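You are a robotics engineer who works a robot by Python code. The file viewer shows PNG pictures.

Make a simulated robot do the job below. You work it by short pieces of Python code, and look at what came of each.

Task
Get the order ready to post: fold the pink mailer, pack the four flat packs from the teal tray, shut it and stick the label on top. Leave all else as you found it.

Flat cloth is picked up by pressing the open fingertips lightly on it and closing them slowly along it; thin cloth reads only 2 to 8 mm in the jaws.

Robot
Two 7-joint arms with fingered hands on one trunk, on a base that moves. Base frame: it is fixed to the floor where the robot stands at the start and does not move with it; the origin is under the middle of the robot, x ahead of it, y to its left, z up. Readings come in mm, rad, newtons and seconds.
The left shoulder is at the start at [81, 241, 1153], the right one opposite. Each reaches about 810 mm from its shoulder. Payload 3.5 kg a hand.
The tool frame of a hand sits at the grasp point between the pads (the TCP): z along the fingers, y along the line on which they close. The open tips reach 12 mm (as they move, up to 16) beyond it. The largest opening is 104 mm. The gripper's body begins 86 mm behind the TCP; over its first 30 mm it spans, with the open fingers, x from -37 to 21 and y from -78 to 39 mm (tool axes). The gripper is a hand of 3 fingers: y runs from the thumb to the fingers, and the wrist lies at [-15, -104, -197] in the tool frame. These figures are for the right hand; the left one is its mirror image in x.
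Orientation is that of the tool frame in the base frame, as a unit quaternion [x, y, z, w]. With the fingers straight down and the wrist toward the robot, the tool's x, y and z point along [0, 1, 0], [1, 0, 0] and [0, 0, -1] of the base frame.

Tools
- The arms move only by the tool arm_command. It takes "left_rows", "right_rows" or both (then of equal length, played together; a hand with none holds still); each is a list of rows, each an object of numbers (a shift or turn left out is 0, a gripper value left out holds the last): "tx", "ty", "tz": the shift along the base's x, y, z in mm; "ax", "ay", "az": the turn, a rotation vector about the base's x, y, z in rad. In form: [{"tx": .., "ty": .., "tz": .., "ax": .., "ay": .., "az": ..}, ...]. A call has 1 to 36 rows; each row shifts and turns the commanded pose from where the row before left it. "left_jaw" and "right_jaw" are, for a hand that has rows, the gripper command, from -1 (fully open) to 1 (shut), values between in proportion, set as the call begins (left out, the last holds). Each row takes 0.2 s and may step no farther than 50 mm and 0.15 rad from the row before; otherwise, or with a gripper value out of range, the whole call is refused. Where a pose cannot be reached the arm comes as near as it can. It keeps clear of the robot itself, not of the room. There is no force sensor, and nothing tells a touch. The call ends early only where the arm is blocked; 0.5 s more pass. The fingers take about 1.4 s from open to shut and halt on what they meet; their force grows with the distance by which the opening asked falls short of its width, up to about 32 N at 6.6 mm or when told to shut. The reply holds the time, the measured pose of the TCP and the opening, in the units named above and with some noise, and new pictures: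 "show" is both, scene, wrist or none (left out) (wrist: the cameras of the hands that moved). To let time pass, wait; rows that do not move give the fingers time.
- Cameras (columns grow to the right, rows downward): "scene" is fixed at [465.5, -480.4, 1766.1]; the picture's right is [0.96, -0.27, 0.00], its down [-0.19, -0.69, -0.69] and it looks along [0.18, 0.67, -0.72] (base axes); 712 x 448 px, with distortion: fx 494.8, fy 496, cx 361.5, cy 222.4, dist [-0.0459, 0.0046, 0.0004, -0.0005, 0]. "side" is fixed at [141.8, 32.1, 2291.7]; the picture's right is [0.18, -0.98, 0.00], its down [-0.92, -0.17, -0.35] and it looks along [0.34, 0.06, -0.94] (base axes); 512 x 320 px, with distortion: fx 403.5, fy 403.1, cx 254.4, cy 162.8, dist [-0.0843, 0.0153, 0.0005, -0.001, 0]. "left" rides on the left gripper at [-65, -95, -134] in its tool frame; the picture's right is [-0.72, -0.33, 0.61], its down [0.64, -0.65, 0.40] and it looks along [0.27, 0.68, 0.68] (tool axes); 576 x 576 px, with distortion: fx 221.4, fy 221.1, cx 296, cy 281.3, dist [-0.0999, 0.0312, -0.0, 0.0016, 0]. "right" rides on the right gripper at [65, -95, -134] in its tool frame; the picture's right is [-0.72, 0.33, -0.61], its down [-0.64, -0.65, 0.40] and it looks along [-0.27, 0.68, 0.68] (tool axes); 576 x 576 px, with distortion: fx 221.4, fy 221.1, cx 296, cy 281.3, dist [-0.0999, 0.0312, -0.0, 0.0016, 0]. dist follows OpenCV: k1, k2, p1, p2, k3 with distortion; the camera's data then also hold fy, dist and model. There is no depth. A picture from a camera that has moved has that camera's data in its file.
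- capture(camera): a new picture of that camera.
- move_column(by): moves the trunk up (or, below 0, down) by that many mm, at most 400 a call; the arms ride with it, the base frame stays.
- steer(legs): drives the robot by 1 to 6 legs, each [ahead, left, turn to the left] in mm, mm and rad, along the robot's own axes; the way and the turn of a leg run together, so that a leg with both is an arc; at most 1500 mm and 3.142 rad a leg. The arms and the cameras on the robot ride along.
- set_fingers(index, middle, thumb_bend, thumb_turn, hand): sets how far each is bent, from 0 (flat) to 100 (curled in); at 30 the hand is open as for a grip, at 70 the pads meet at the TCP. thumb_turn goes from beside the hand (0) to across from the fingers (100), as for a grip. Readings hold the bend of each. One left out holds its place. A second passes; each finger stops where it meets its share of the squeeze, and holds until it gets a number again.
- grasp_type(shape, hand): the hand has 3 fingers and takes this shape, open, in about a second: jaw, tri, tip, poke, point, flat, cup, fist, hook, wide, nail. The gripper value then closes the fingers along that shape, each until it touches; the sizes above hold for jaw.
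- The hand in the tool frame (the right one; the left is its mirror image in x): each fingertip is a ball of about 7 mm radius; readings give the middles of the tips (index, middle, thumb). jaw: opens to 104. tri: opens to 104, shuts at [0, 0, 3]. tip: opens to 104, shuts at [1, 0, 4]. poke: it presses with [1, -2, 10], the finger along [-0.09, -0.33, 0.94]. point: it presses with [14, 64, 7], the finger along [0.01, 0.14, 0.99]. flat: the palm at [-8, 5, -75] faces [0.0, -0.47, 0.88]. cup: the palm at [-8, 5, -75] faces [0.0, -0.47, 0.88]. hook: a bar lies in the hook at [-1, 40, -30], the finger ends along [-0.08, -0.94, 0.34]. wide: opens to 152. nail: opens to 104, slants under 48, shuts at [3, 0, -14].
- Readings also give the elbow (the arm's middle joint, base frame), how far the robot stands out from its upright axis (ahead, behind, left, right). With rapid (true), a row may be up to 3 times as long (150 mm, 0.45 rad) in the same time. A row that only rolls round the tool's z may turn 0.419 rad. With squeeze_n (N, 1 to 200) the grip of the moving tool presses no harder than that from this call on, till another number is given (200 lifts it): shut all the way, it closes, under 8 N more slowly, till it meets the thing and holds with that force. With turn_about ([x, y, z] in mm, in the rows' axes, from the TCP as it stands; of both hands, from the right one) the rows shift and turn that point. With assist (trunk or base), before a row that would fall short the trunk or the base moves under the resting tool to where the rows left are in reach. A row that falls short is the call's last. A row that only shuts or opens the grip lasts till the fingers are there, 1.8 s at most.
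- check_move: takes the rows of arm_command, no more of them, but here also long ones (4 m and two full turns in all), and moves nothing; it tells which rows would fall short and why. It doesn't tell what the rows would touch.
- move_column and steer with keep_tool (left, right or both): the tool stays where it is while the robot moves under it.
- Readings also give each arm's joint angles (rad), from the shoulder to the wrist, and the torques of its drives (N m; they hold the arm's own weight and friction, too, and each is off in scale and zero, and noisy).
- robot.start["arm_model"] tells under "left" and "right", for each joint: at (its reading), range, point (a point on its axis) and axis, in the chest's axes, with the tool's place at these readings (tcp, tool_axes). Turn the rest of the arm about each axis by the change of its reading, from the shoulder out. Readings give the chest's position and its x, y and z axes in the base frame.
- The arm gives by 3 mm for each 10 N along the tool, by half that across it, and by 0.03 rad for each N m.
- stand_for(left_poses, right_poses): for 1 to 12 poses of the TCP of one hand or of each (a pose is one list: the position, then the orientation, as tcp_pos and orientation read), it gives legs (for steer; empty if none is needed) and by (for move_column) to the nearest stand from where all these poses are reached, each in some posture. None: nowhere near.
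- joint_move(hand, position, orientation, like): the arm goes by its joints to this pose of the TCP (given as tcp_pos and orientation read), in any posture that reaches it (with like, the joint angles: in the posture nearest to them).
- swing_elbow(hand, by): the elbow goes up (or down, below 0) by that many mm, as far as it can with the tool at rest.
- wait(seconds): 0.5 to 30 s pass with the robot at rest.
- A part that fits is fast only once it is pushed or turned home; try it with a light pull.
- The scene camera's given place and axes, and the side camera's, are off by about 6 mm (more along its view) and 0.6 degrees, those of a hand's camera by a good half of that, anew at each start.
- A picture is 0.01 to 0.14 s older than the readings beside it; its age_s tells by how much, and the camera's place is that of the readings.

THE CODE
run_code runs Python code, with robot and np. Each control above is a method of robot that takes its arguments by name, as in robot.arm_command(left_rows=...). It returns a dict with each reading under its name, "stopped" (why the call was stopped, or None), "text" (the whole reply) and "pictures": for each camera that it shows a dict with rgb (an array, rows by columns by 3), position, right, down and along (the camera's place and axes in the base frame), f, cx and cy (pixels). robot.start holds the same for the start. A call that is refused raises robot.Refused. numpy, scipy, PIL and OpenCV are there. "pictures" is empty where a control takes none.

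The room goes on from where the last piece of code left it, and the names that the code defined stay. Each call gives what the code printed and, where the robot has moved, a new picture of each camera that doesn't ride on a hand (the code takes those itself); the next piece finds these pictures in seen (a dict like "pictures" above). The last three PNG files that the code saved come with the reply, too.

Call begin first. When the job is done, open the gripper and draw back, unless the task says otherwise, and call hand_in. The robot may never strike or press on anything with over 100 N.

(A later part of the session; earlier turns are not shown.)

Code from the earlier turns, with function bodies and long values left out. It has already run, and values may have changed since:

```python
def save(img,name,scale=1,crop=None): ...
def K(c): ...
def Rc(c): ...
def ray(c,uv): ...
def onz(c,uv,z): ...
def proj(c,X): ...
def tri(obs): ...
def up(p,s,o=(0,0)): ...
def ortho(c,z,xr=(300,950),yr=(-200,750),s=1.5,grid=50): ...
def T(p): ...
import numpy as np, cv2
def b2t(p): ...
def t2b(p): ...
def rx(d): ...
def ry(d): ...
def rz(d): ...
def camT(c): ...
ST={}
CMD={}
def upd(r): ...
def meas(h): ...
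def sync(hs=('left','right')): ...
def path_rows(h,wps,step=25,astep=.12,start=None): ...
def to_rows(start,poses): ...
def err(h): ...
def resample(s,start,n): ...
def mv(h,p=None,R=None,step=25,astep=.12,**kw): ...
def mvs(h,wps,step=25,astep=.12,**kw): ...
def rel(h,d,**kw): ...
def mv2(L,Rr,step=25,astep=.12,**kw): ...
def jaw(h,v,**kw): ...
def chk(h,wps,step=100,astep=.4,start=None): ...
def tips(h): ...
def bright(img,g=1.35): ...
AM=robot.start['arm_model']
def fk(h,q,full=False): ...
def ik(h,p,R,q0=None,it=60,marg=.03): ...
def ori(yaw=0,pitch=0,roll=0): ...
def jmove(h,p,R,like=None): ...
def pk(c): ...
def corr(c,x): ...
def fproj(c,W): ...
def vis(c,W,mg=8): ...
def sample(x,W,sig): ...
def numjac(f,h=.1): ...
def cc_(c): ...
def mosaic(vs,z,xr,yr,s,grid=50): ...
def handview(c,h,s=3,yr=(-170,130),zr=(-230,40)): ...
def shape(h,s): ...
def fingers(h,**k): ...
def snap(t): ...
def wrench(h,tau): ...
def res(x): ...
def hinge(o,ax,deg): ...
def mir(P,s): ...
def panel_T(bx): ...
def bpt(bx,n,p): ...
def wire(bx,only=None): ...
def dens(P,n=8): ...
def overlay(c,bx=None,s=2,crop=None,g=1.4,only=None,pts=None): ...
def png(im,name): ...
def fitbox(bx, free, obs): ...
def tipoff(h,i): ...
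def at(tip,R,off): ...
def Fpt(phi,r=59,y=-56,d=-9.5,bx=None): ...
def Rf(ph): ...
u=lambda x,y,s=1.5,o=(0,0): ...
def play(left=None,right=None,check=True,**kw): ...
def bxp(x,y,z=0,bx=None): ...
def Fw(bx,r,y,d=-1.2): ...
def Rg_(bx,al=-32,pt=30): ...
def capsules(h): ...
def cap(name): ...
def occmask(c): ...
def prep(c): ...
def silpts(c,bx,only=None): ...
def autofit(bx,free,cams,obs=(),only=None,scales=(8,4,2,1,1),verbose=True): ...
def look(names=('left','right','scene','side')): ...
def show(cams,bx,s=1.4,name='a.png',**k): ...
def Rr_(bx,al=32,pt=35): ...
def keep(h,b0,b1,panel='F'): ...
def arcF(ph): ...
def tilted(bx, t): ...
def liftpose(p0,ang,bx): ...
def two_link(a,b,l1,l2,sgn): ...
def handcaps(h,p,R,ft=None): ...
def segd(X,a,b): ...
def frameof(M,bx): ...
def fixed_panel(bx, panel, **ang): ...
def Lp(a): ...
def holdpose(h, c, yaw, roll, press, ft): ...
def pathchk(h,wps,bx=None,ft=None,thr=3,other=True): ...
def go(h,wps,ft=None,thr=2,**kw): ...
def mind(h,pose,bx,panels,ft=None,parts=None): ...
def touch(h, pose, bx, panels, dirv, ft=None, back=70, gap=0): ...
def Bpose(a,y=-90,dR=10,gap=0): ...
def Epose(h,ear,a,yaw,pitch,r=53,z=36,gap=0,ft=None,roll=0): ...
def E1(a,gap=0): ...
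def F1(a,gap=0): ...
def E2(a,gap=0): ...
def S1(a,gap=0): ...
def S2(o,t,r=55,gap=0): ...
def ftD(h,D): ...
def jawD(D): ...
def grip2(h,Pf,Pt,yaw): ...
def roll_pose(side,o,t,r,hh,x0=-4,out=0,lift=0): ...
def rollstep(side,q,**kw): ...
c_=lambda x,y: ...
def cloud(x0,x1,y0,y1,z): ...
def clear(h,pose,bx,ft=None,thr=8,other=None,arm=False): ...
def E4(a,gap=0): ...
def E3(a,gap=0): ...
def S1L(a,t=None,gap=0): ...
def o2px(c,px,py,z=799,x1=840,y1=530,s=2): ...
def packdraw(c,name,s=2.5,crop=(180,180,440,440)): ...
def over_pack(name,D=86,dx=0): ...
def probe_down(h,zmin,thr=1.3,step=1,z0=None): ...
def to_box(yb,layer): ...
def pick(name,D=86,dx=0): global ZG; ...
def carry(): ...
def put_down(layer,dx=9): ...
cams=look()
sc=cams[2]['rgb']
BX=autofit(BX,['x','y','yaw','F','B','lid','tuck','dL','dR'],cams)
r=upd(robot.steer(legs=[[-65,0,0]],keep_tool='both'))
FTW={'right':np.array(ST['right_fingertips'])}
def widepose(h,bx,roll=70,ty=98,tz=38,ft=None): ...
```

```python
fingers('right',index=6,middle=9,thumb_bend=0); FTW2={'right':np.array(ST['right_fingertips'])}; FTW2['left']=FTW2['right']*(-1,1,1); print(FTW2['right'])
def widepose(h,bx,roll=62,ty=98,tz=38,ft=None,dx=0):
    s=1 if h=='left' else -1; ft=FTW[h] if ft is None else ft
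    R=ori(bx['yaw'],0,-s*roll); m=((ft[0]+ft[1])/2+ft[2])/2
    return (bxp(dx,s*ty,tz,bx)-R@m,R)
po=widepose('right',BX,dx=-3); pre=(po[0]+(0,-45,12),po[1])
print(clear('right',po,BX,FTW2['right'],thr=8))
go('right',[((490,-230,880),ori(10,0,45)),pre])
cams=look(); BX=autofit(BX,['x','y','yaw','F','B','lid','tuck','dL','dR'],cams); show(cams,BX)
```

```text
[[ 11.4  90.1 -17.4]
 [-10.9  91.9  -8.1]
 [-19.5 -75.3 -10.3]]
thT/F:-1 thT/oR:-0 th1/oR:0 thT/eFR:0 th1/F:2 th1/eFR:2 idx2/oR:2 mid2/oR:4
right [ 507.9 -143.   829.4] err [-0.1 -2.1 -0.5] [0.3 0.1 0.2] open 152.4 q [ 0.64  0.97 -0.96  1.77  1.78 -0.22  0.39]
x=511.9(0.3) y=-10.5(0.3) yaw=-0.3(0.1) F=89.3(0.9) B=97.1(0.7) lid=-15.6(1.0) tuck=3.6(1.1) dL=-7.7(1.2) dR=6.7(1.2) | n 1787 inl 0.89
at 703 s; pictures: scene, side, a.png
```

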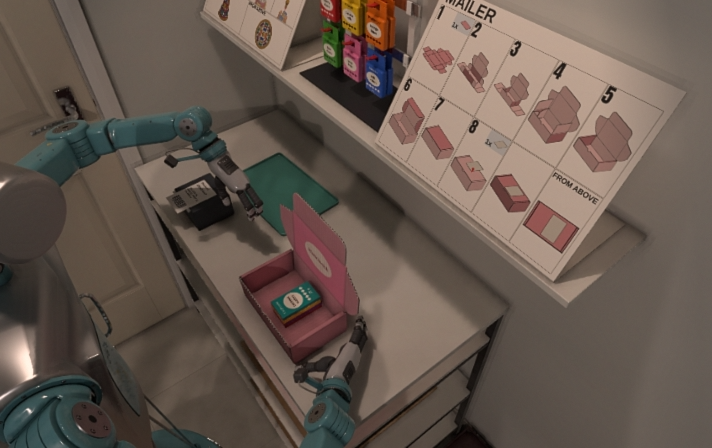

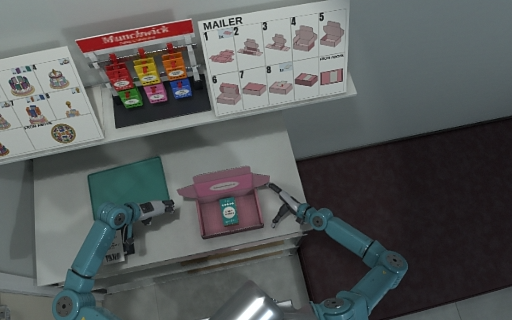

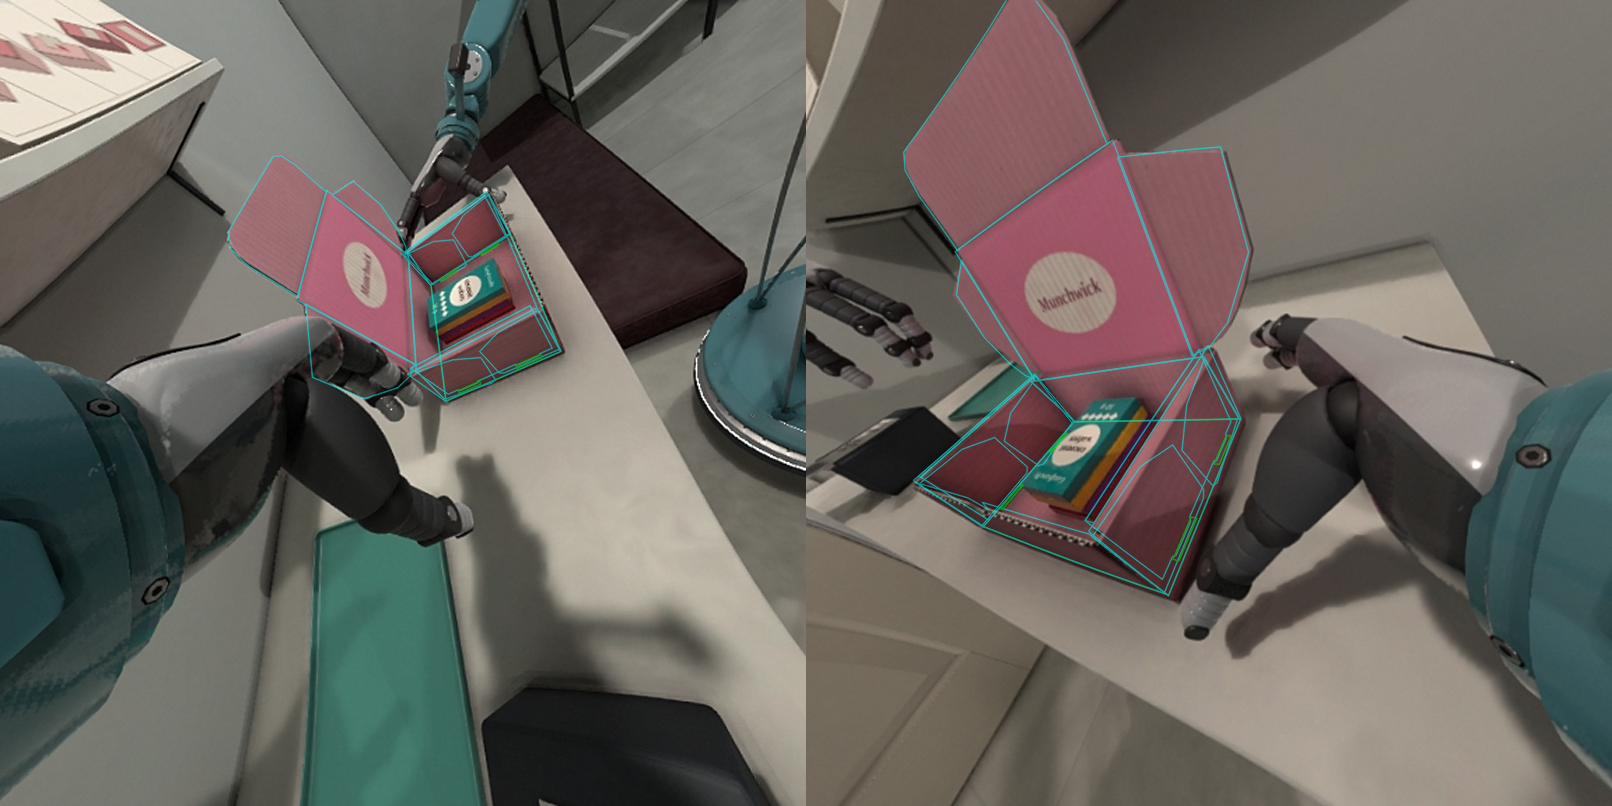

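```python
png(np.hstack([overlay(cams[1],None,2.6,(50,200,380,480),g=1.8),overlay(cams[1],BX,2.6,(50,200,380,480),g=1.8)]),'a.png')
png(np.hstack([overlay(cams[0],None,4,(230,90,440,310),g=1.8),overlay(cams[0],BX,4,(230,90,440,310),g=1.8)]),'b.png')
print(tips('right'), cams[1]['position'])
```

```text
[[ 598.  -153.2  847.5]
 [ 602.6 -156.   823.3]
 [ 432.6 -161.1  817. ]] [ 412.  -232.3  949.4]
at 703 s; pictures: a.png, b.png
```

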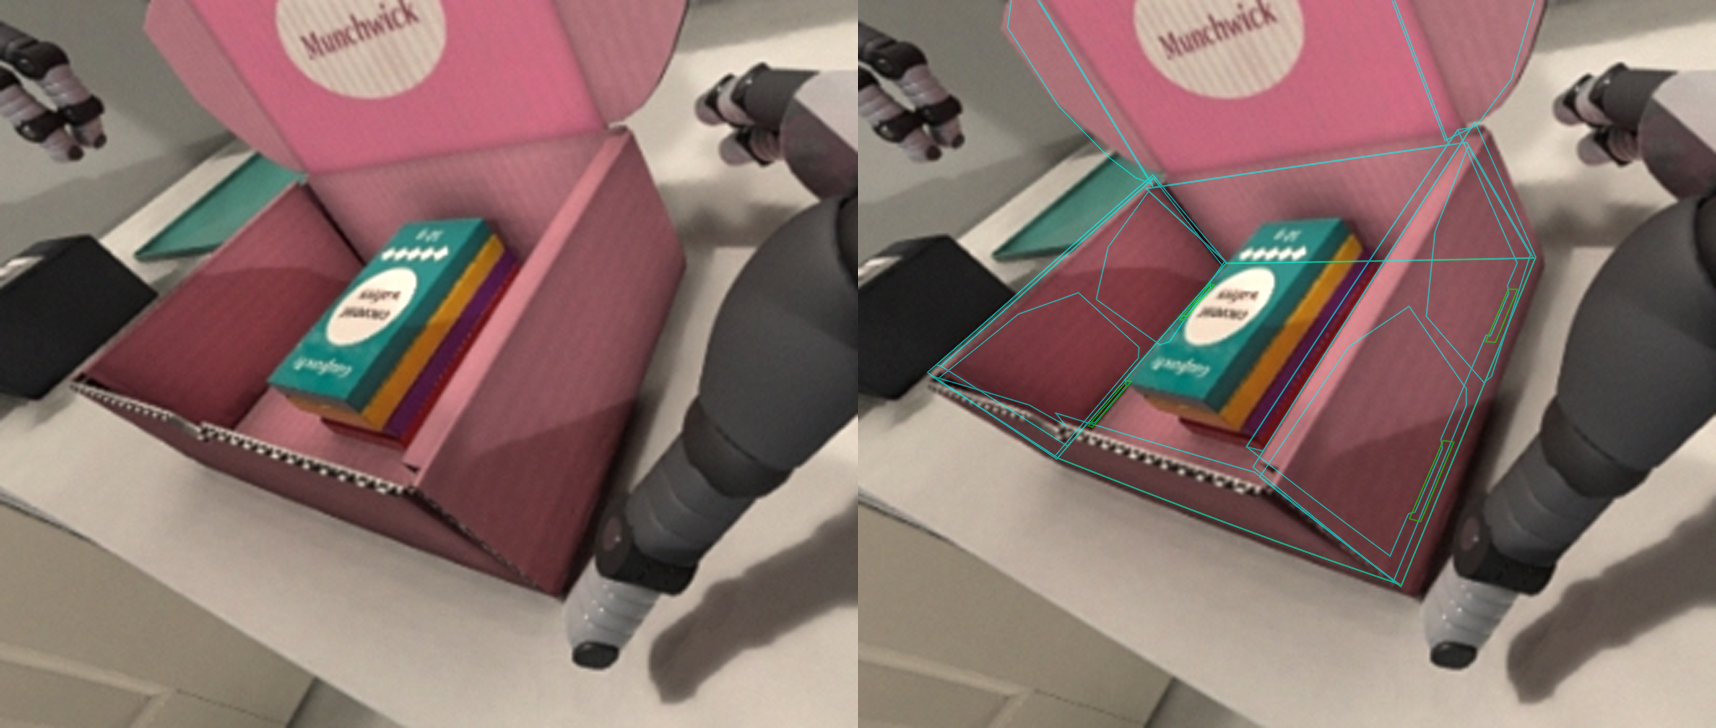

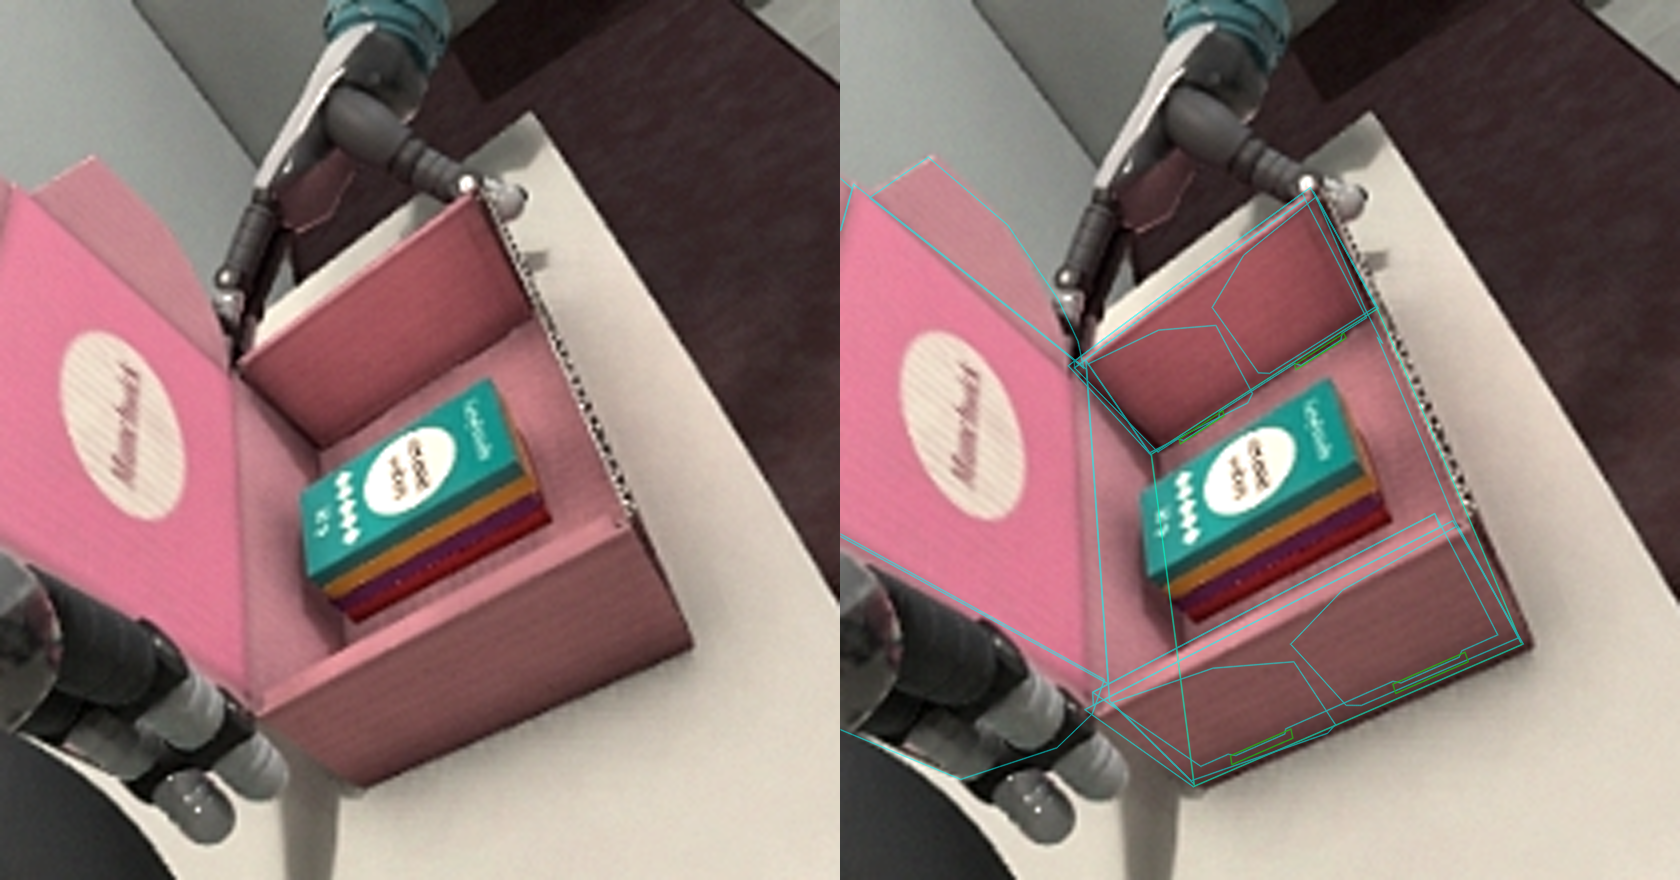

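```python
mv('right',CMD['right'][0]+(0,-50,40),None)
shape('right','jaw'); shape('left','point')
offL=np.array(ST['left_fingertips'][0]); print(ST['left_fingertips'])
BX['B']=90.5; BX['lid']=-7.5
go('right',[((470,-230,960),ori(30,0,20)),((480,-170,1060),ori(25,10,0))],jaw=jawD(50))
cams=look(); BX=autofit(BX,['x','y','yaw','F','lid','tuck','dL','dR'],cams); show(cams,BX)
print(bpt(BX,'tuck',[(275,0),(339,0)]))
```

```text
right [ 506.6 -193.2  869.6] err [-1.4 -2.4 -0.3] [0.1 0.1 0.1] open 152.4 q [ 0.56  1.09 -0.76  1.81  1.98 -0.35  0.25]
[[-14.5, 65.5, -1.1], [9.7, -7.3, -54.9], [-17.9, 33.1, -26.9]]
right [ 479.4 -171.7 1061.1] err [-0.6 -1.7  1.1] [-0.3 -0.2 -0.4] open 35.5 q [ 1.44  0.96 -0.87  2.29  1.14 -1.45  0.77]
x=511.5(0.4) y=-10.6(0.3) yaw=0.1(0.2) F=88.3(0.7) lid=-5.6(0.4) tuck=1.8(1.3) dL=-5.3(1.1) dR=12.1(1.1) | n 1780 inl 0.88
[[ 592.4  -10.5  988.7]
 [ 596.1  -10.5 1052.6]]
at 711 s; pictures: scene, side, a.png
```

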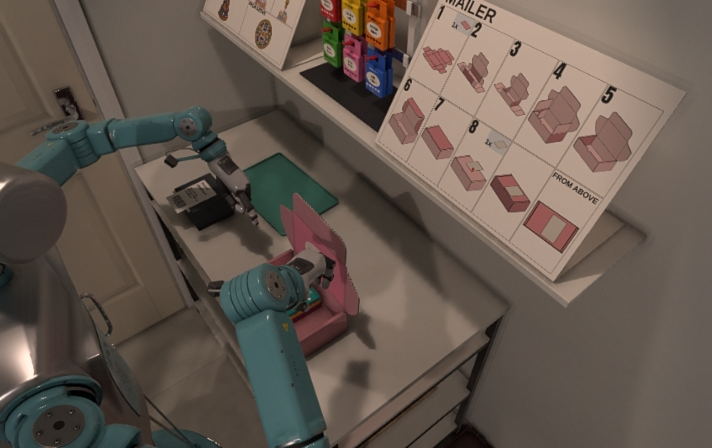

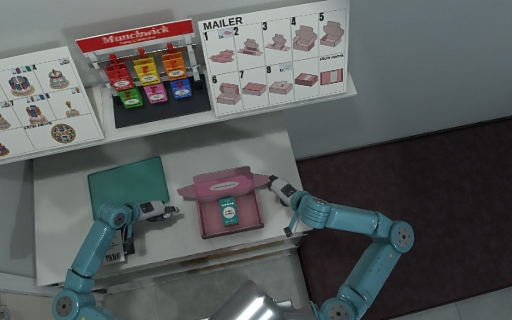

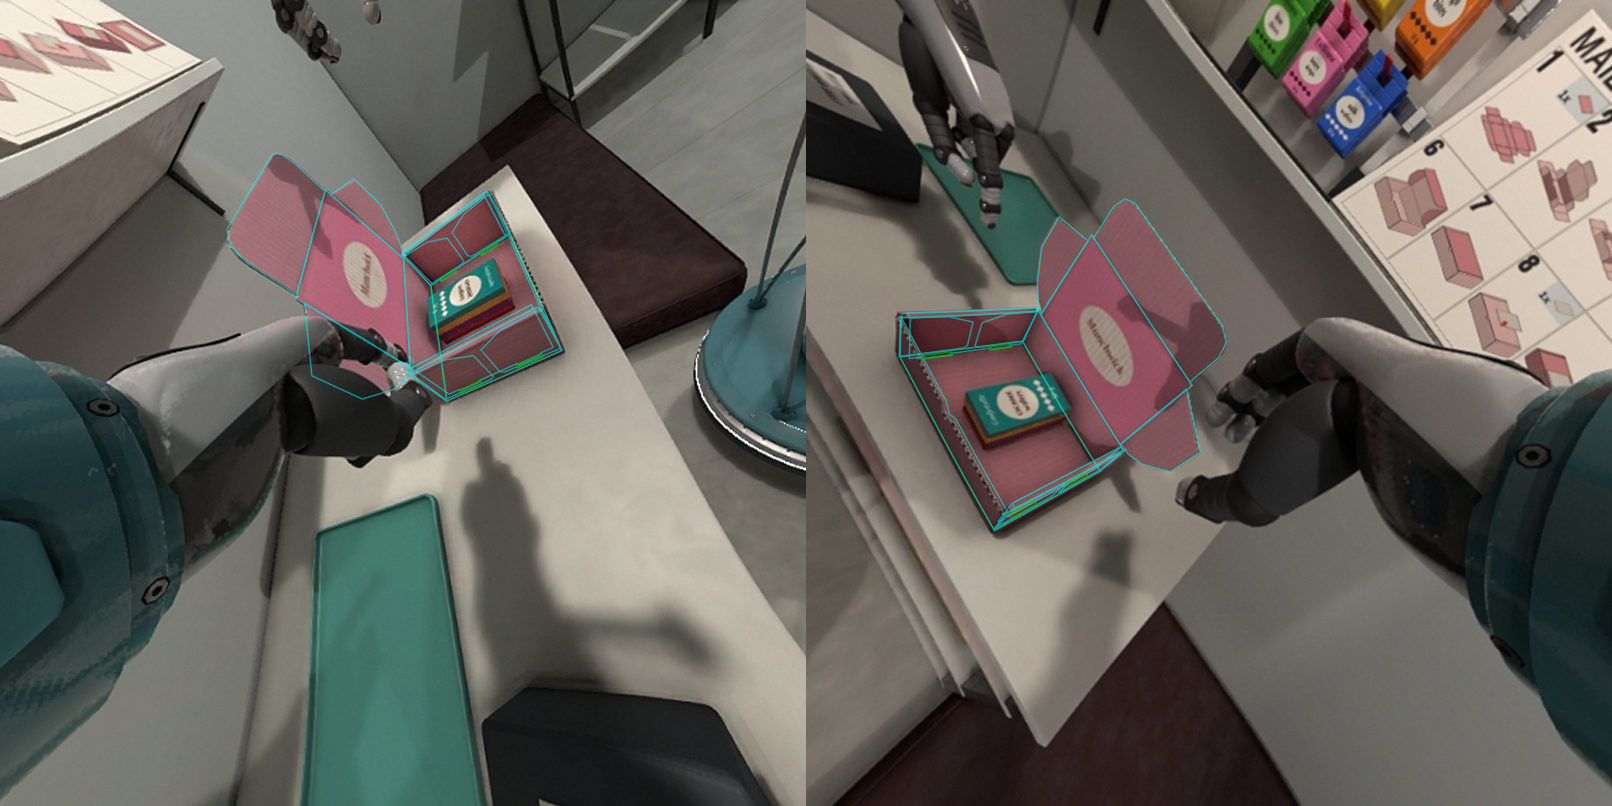

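```python
def tuckpinch(bx,pitch,r=52,y=-10,down=0):
    R=ori(bx['yaw'],pitch); c=bpt(bx,'tuck',(275+r,y,-1.15))
    u=c-bpt(bx,'lid',(140,y,0)); u/=np.linalg.norm(u)
    return (c-down*u-R@np.array([0,0,3.3]),R)
def lidback(bx,s=14,y=12,gap=0,yaw=-45,pitch=58):
    R=ori(yaw,pitch); return at(bpt(bx,'lid',(275-s,y,7+gap)),R,offL)
L=lidback(BX); print(L, ik('left',*L))
pit=lambda t:np.interp(t,[0,10,30,60,100],[10,18,32,48,62])
q=None
for t in(2,15,30,45,60,80,100):
    b=dict(BX,tuck=t); po=tuckpinch(b,pit(t)); q,e=ik('right',*po,q0=q); P_,Rt,pts,axs=fk('right',q,True)
    print(t,po[0],round(e,3),q.round(2),pts[5],'|',clear('right',po,b,ftD('right',16.5),thr=4,other=L if t<50 else None),'| L',clear('left',L,b,thr=4))
chk('right',[tuckpinch(dict(BX,tuck=t),pit(t)) for t in(2,30,60,100)]);
```

```text
(array([570.5,  35.7, 919.2]), array([[ 0.7,  0.4,  0.6],
       [ 0.7, -0.4, -0.6],
       [ 0. ,  0.8, -0.5]])) (array([ 0.6,  0.5, -0.7,  1.8,  1.1, -0.1, -0.4]), np.float64(0.0006479908225015857))
2 [ 595.7  -20.5 1043.8] 0.0 [ 1.6  0.2 -1.2  1.7  0.6 -1.7  1.2] [ 453.8  -35.8 1216. ] | thT/tuck:0 midT/tuck:0 idxT/tuck:0 idx2/tuck:2 | L idxT/lid:0
15 [ 583.4  -20.5 1043.2] 0.0 [ 1.6  0.3 -1.2  1.9  0.4 -1.7  1.3] [ 413.9  -35.9 1188.4] | thT/tuck:0 midT/tuck:0 idxT/tuck:0 idx2/tuck:3 | L idxT/lid:0
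30 [ 569.8  -20.5 1039.1] 0.001 [ 1.5  0.3 -1.4  2.   0.2 -1.7  1.4] [ 376.6  -36.  1151.1] | thT/tuck:0 midT/tuck:0 idxT/tuck:0 | L idxT/lid:0
45 [ 557.8  -20.5 1031.8] 0.0 [ 1.5  0.3 -1.5  2.1  0.  -1.8  1.5] [ 351.   -36.  1115.8] | thT/tuck:0 midT/tuck:0 idxT/tuck:0 | L idxT/lid:0
60 [ 548.1  -20.5 1021.7] 0.0 [ 1.5  0.3 -1.6  2.1 -0.2 -1.8  1.5] [ 331.6  -36.1 1076.1] | thT/tuck:0 midT/tuck:0 idxT/tuck:0 | L idxT/lid:0 idx1/tuck:3
80 [ 539.8  -20.6 1005.2] 0.0 [ 1.4  0.3 -1.7  2.1 -0.4 -1.8  1.6] [ 318.3  -36.1 1032.8] | thT/tuck:-1 midT/tuck:-0 idxT/tuck:-0 | L idx1/tuck:-8 idx2/tuck:-6 palm/tuck:0 idxT/lid:0 mid1/tuck:1
100 [537.6 -20.6 986.9] 0.0 [ 1.4  0.3 -1.8  2.1 -0.6 -1.8  1.7] [314.4 -36.1 987.3] | thT/tuck:-2 midT/tuck:-1 idxT/tuck:-1 | L palm/tuck:-10 mid1/tuck:-10 idx2/tuck:-9 palm/tuck:-8 idx1/tuck:-2 idxT/lid:0
right every row is in reach
right fingertips at the last pose, as now bent (base frame): [[518.0, 192.0, 1008.0], [525.0, 177.0, 1008.0], [498.0, 178.0, 964.0]]
at 711 s; pictures: scene, side
```

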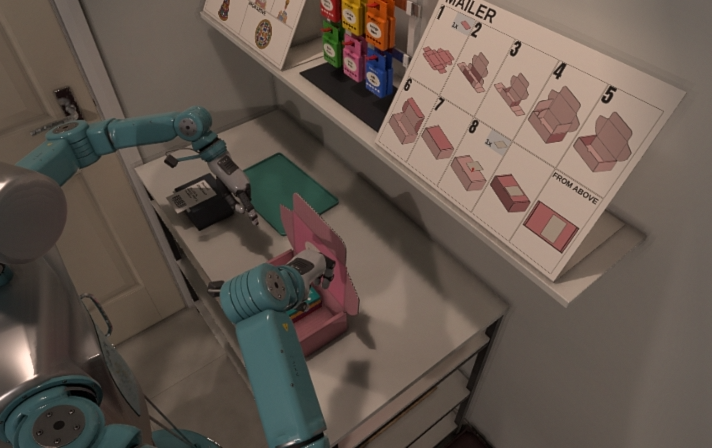

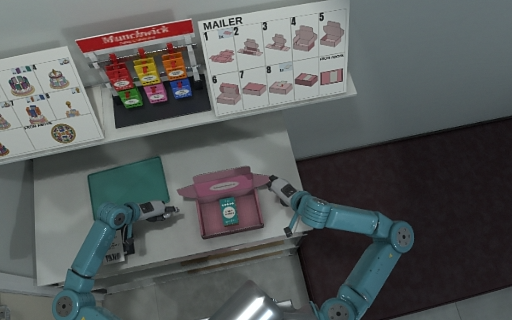

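```python
Lp=lidback(BX,gap=8)
go('left',[((500,170,930),ori(-55,40)),(Lp[0]+(-30,30,0),Lp[1]),Lp],thr=2)
po=tuckpinch(BX,10)
go('right',[(po[0]+(-5,0,40),po[1])],jaw=jawD(44))
go('right',[po],step=10,thr=0)
upd(robot.wait(seconds=.5)); print(err('right'),err('left'))
cams=look(); b=autofit(BX,['x','y','yaw','lid','tuck','dL','dR'],cams); show(cams,b); print(tips('right'),bpt(b,'tuck',(327,-10,-1.15)),tips('left')[0],bpt(b,'lid',(261,12,7)))
```

```text
left [563.1  33.9 919.2] err [ 0.6 -1.7 -0.7] [-0.  -0.1 -0.2] open 96.0 q [ 0.71  0.66 -0.95  1.83  1.96  0.12 -1.17]
right [ 590.4  -21.9 1084.9] err [-0.6 -1.4  1.1] [ 0.1 -0.   0.2] open 28.8 q [ 1.7   0.24 -1.16  1.65  0.74 -1.73  1.16]
right [ 595.3  -22.5 1044.1] err [-0.7 -2.1  0.3] [0.  0.1 0.2] open 28.8 q [ 1.62  0.26 -1.19  1.67  0.68 -1.67  1.18]
(array([-0.6, -1.8,  0.4]), array([0. , 0.1, 0.2])) (array([ 0.9, -1.7, -0.7]), array([-0. , -0.1, -0.2]))
x=513.6(0.5) y=-10.0(0.3) yaw=-0.8(0.2) lid=-5.2(0.4) tuck=1.5(1.4) dL=-1.5(1.1) dR=10.5(1.0) | n 879 inl 0.88
[[ 618.   -16.4 1044. ]
 [ 617.9  -32.4 1044.6]
 [ 574.6  -22.4 1037.1]] [ 597.4  -21.2 1040.6] [576.7   0.6 972.2] [585.6   1.  975.4]
at 718 s; pictures: scene, side, a.png
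```

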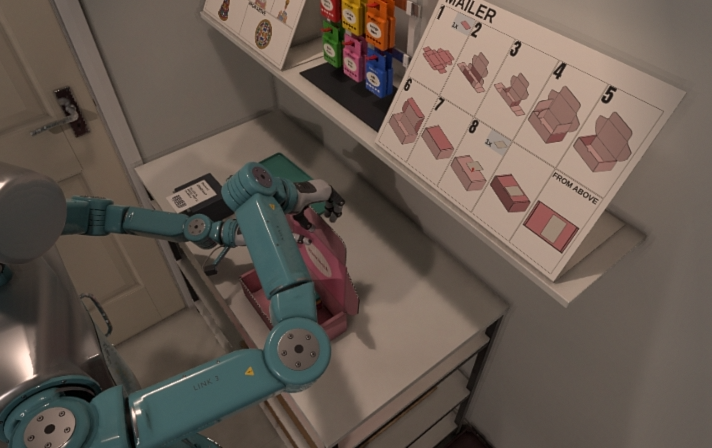

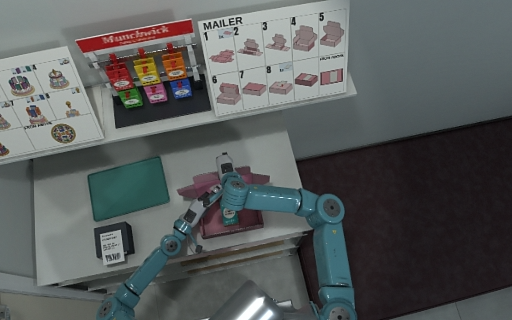

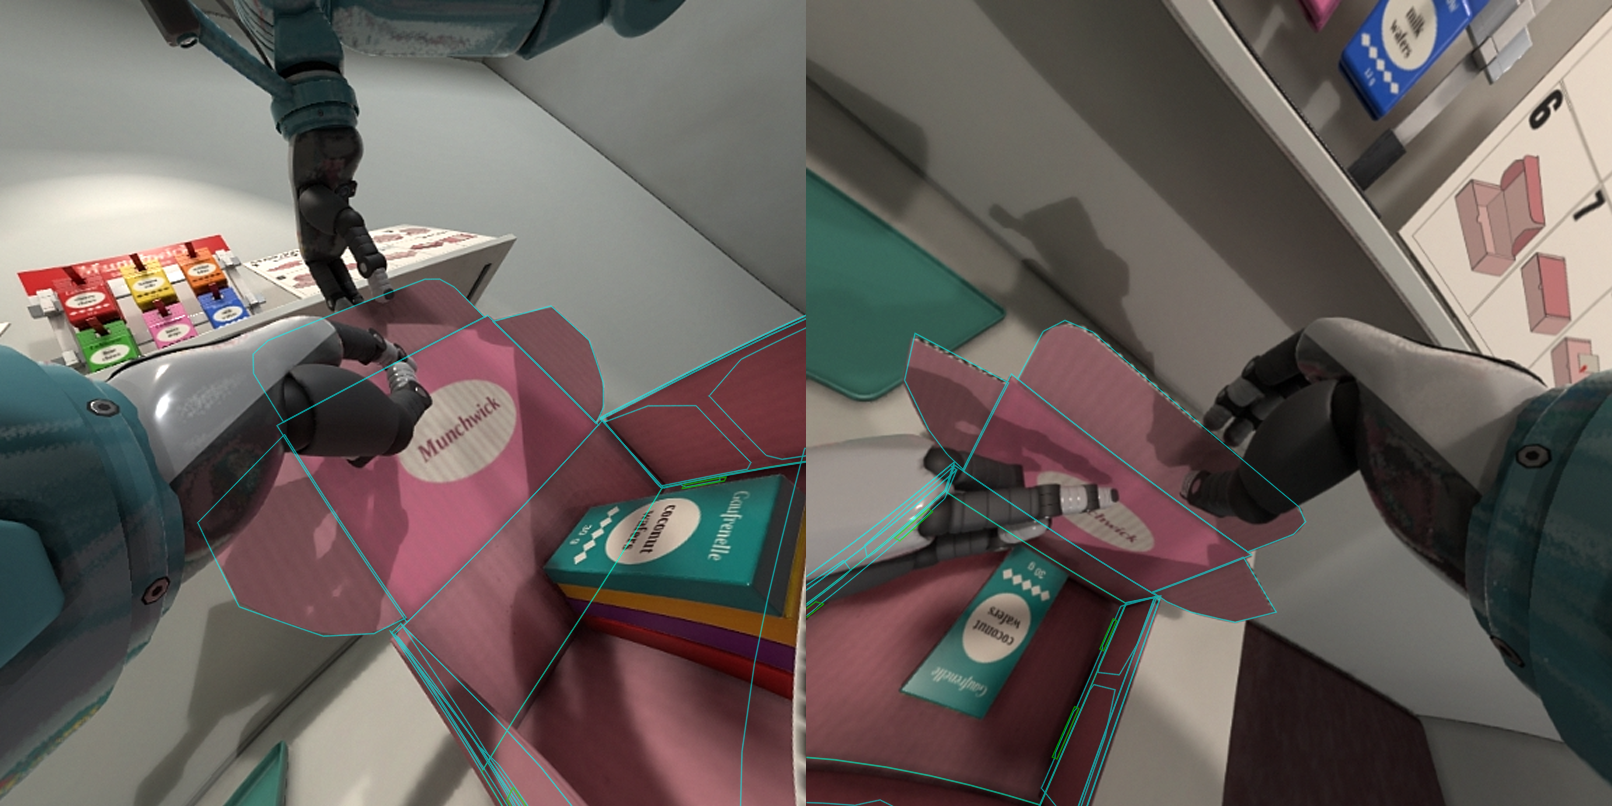

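```python
BX.update(x=512.3,y=-10.3,yaw=-.3,lid=-5.5,tuck=1.6)
print(clear('left',CMD['left'],BX,thr=20),cams[0]['position'])
jaw('right',1,squeeze_n=20); print(ST['right_fingertips'])
L=lidback(BX,gap=-1); L=(L[0]+(0,0,2),L[1])
mv('left',*L,step=4)
mv('right',*tuckpinch(BX,10,down=2.2),step=1.5)
def tfold(ts,down=2.2):
    play(right=[tuckpinch(dict(BX,tuck=t),pit(t),down=down) for t in ts]); print('L',err('left')[0],ST['right_fingertips'])
tfold(np.arange(4,31,2.))
cams=look(); b=autofit(dict(BX,tuck=30),['x','y','yaw','lid','tuck','dL','dR'],cams); show(cams,b)
```

```text
idxT/lid:9 idx2/lid:14 idxT/tuck:16 idx2/tuck:17 [398.9 106.4 909.5]
right [ 595.   -22.1 1044.2] err [-0.9 -1.7  0.4] [-0.  -0.1  0.2] open 0.0 q [ 1.62  0.25 -1.19  1.67  0.68 -1.67  1.18]
[[5.6, 4.6, 3.9], [-11.1, 6.2, 4.3], [0.1, -6.9, 3.2]]
left [570.5  34.5 920.1] err [-1.7 -0.9 -1. ] [-0.1 -0.2  0. ] open 96.0 q [ 0.7   0.63 -0.92  1.79  1.94  0.07 -1.15]
right [ 596.4  -22.1 1043.5] err [ 0.1 -1.4  1.9] [ 0.2 -0.1  0.2] open 0.0 q [ 1.62  0.25 -1.2   1.66  0.67 -1.67  1.19]
right [ 570.2  -22.5 1039.1] err [-0.1 -1.9  2.2] [ 0.3  0.  -0.2] open 0.0 q [ 1.55  0.33 -1.38  2.02  0.24 -1.72  1.43]
L [-3.5 -2.4 -0. ] [[5.7, 6.0, 4.1], [-11.1, 6.2, 4.3], [0.3, -5.9, 1.6]]
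x=523.0(0.7) y=-9.3(0.2) yaw=-1.8(0.2) lid=-0.0(0.3) tuck=24.9(0.9) dL=0.1(1.7) dR=12.3(0.9) | n 837 inl 0.89
at 726 s; pictures: scene, side, a.png
```

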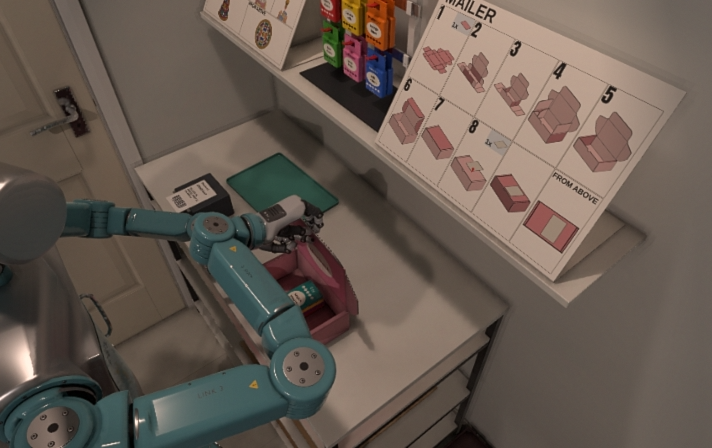

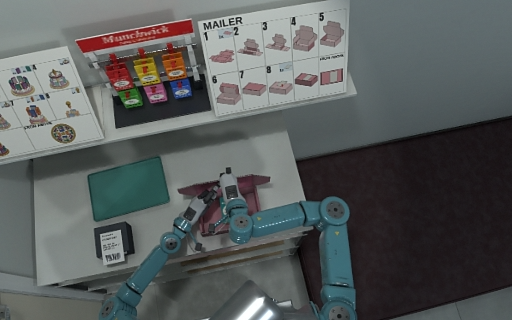

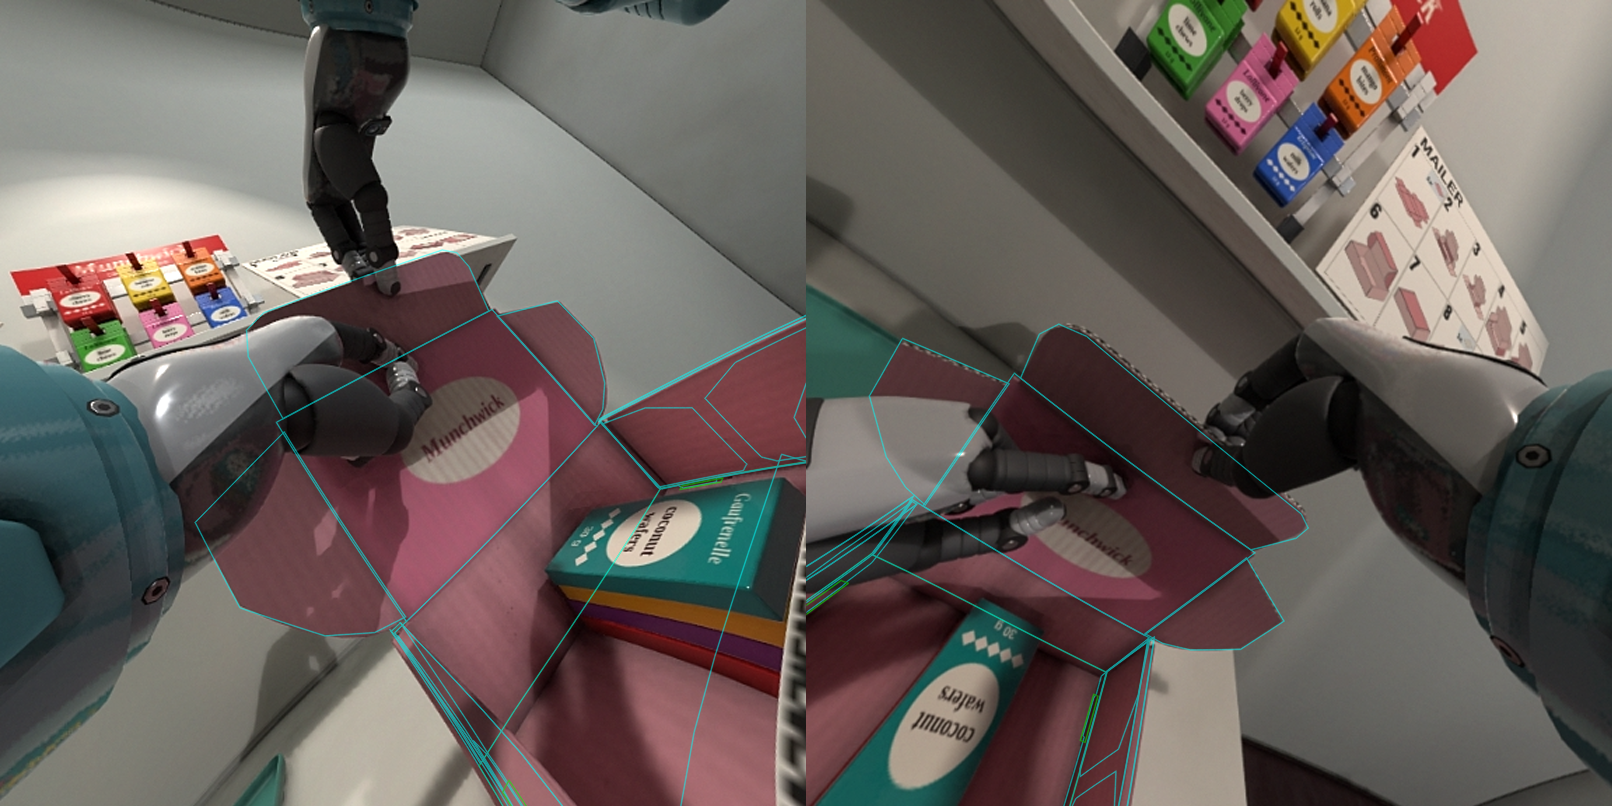

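```python
BX=b
def pinchpt(h): p,R=meas(h); return p+R@np.array([0,0,3.3])
def inpanel(bx,n,P): M=panel_T(bx)[n]; return (P-M[:3,3])@M[:3,:3]
print(inpanel(BX,'tuck',pinchpt('right')), inpanel(BX,'lid',tips('left')[0]))
def tfold(t0,t1,p0,p1,extra=0,n=None,dl=0):
    n=n or int(abs(t1-t0)/2); p,R=CMD['right']; c=inpanel(dict(BX,tuck=t0),'tuck',p+R@np.array([0,0,3.3])); s=[]
    for u in np.linspace(0,1,n+1)[1:]:
        b=dict(BX,tuck=t0+(t1-t0)*u,lid=BX['lid']+dl*u); R=ori(-.3,p0+(p1-p0)*u)
        s.append((bpt(b,'tuck',c)-(0,0,extra*min(1,3*u))-R@np.array([0,0,3.3]),R))
    play(right=s); print('L',err('left')[0],ST['right_fingertips'])
tfold(BX['tuck'],50,32,45,extra=1)
cams=look(); b=autofit(dict(BX,tuck=50),['x','y','yaw','lid','tuck','dL','dR'],cams); show(cams,b)
print(inpanel(b,'tuck',pinchpt('right')), inpanel(b,'lid',tips('left')[0]))
```

```text
[325.4 -11.7  -3.6] [260.2  10.7   9.9]
right [ 552.2  -23.2 1027.4] err [-0.2 -3.1  4. ] [-0.  -0.6 -0.1] open 0.0 q [ 1.51  0.34 -1.57  2.12 -0.1  -1.79  1.55]
L [-3.2 -2.6 -0.2] [[5.7, 6.0, 4.1], [-11.1, 6.2, 4.3], [0.3, -5.9, 1.6]]
x=522.3(0.7) y=-9.4(0.2) yaw=-1.6(0.2) lid=-0.3(0.3) tuck=48.7(0.6) dL=-2.3(1.9) dR=12.7(1.0) | n 981 inl 0.89
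[325.5 -12.9  -3.5] [260.8  10.8  10.5]
at 729 s; pictures: scene, side, a.png
```

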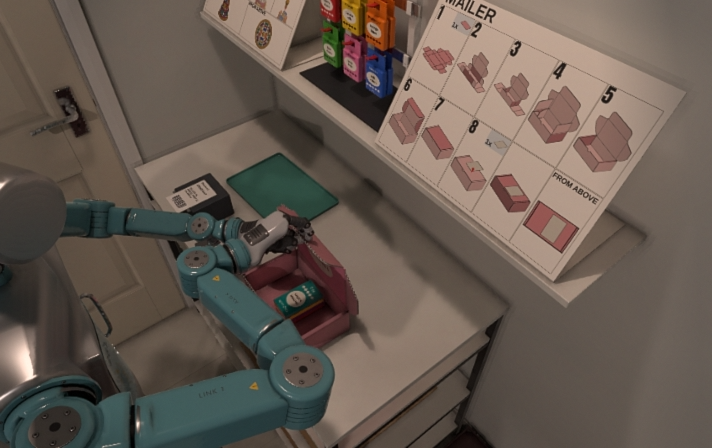

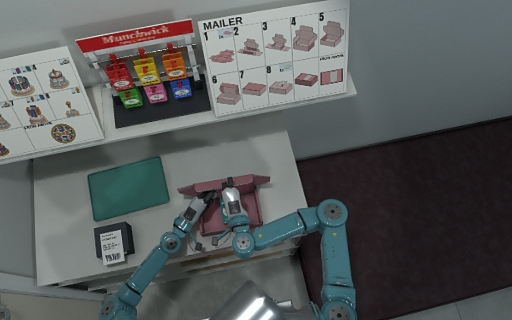

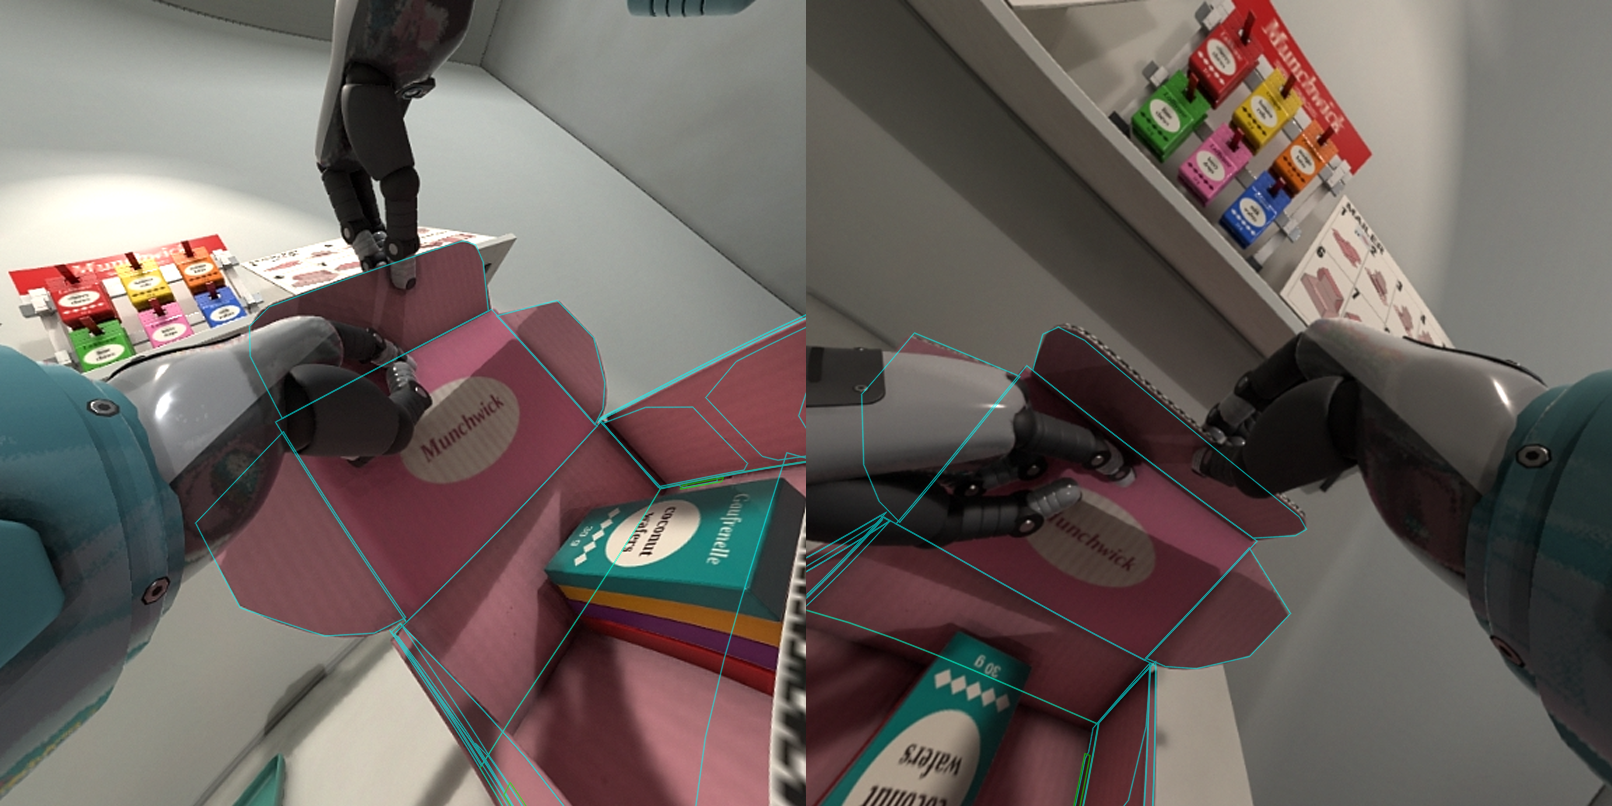

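```python
BX=b
p,R=CMD['left']
go('left',[(p+(-25,25,0),R),(p+(-70,110,5),R),((480,210,950),ori(-55,40))],thr=-3)
tfold(BX['tuck'],78,45,58,dl=-2)
cams=look(); b=autofit(dict(BX,tuck=78,lid=-2),['x','y','yaw','lid','tuck','dL','dR'],cams); show(cams,b)
print(inpanel(b,'tuck',pinchpt('right')))
```

```text
left [479.6 209.2 948.9] err [-0.4 -0.8 -1.1] [ 0.2 -0.3  0.1] open 0.0 q [ 0.29  1.15 -0.29  2.06  2.06 -0.5  -0.96]
right [ 545.   -22.8 1007.2] err [-1.  -2.9  4.3] [ 0.3 -0.1 -0.1] open 0.0 q [ 1.44  0.33 -1.75  2.09 -0.46 -1.83  1.65]
L [-0.5 -0.9 -0.9] [[7.7, 3.6, 4.5], [-12.5, 5.0, 2.6], [0.0, -8.4, 3.1]]
x=518.7(0.4) y=-9.6(0.3) yaw=-1.2(0.2) lid=-4.9(0.3) tuck=80.7(0.4) dL=-2.1(1.1) dR=12.4(1.1) | n 1483 inl 0.92
[327.4 -12.6  -4.4]
at 735 s; pictures: scene, side, a.png
```

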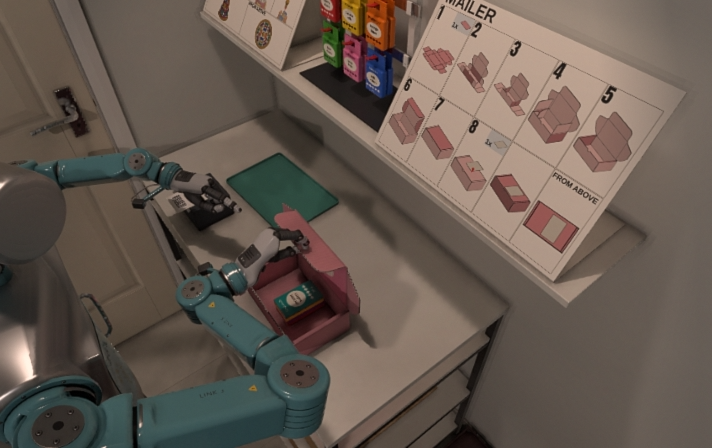

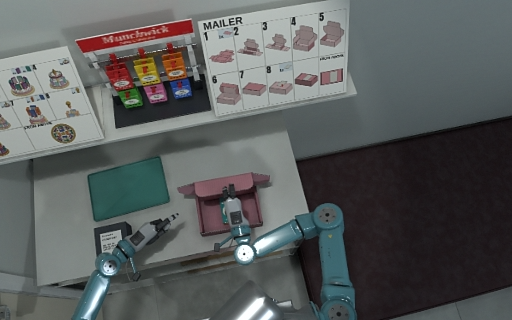

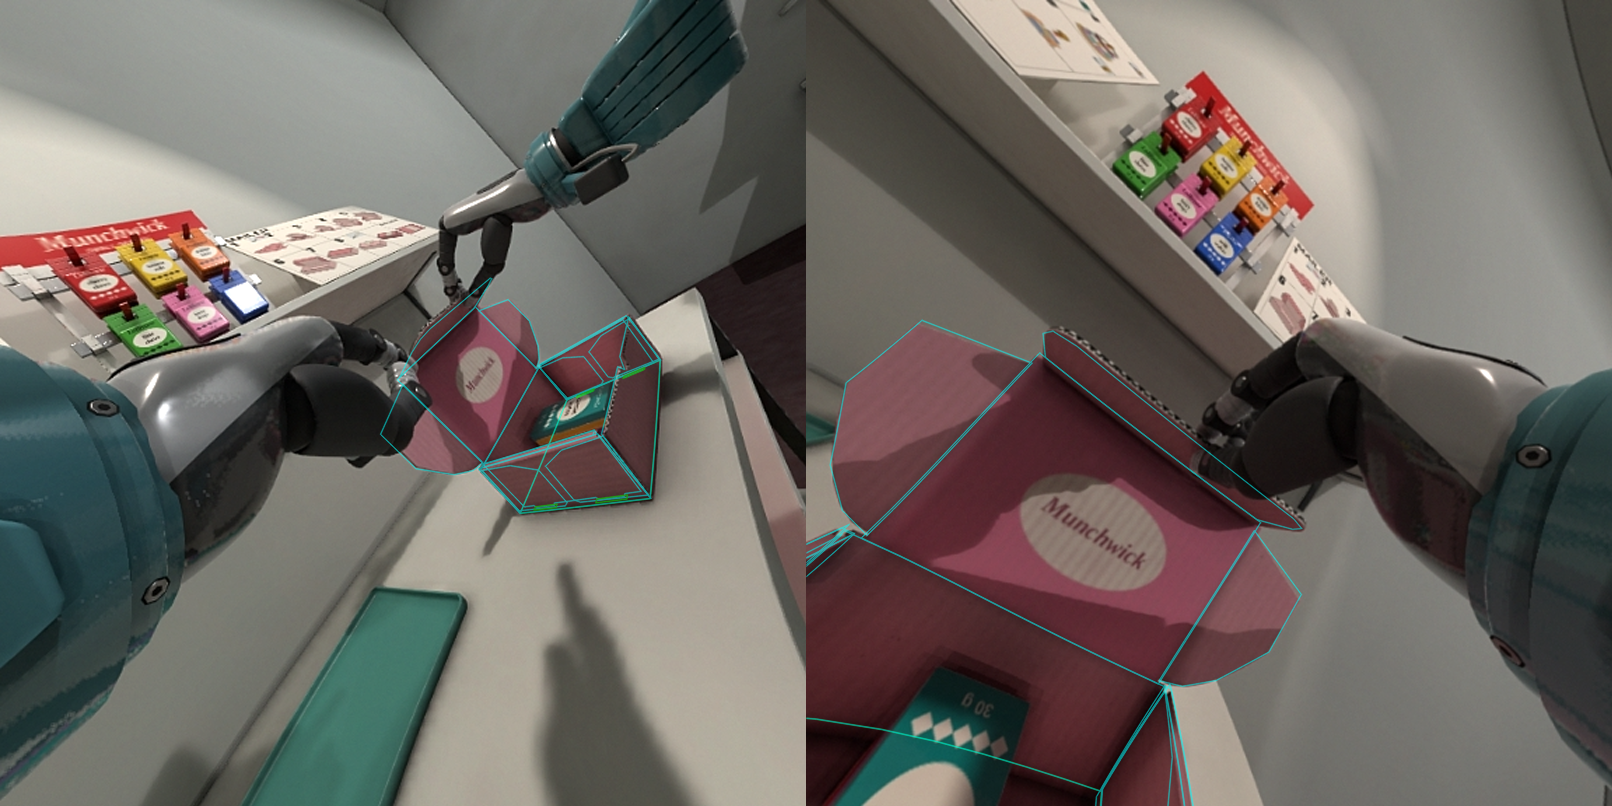

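```python
BX=b
tfold(BX['tuck'],102,58,72,extra=-1)
cams=look(); b=autofit(dict(BX,tuck=102),['x','y','yaw','lid','tuck','dL','dR'],cams); show(cams,b)
print(inpanel(b,'tuck',pinchpt('right')))
BX=b
tfold(BX['tuck'],BX['tuck']-20,72,66,extra=-2.5)
jaw('right',jawD(44),squeeze_n=200)
p,R=CMD['right']; mv('right',p-R[:,2]*45,R,step=10)
cams=look(); BX=autofit(dict(BX,tuck=78),['x','y','yaw','lid','tuck','dL','dR'],cams); show(cams,BX,name='b.png')
```

```text
right [542.6 -21.  989. ] err [-2.  -1.1  4.5] [ 0.2 -0.5 -0. ] open 0.0 q [ 1.22  0.33 -1.76  1.94 -0.92 -1.74  1.65]
L [-0.9 -0.9 -1.5] [[6.7, 4.6, 4.6], [-10.1, 5.1, 2.7], [0.0, -8.4, 3.1]]
x=518.7(0.3) y=-9.5(0.3) yaw=-1.1(0.2) lid=-5.8(0.2) tuck=99.5(0.4) dL=-3.1(1.1) dR=12.8(1.0) | n 1564 inl 0.91
[329.  -11.   -3.4]
right [ 545.6  -21.7 1006.7] err [-0.5 -1.8  1.2] [-0.   0.  -0.1] open 0.0 q [ 1.25  0.34 -1.67  2.03 -0.76 -1.73  1.55]
L [-0.5 -0.9 -1.6] [[6.7, 4.6, 4.6], [-10.3, 5.0, 4.0], [0.0, -8.4, 3.1]]
right [ 546.6  -22.5 1006.4] err [ 0.5 -2.6  0.9] [-0.1  0.1  0.1] open 29.3 q [ 1.25  0.34 -1.67  2.03 -0.76 -1.72  1.55]
right [ 505.8  -22.2 1024.6] err [ 0.9 -2.5  0.8] [-0.1 -0.  -0.1] open 28.9 q [ 1.15  0.33 -1.59  2.18 -0.85 -1.78  1.37]
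x=519.7(0.3) y=-8.0(0.3) yaw=-1.0(0.2) lid=-5.6(0.3) tuck=65.9(0.4) dL=-1.6(1.2) dR=12.2(1.1) | n 1751 inl 0.90
at 743 s; pictures: scene, side, a.png, b.png
```

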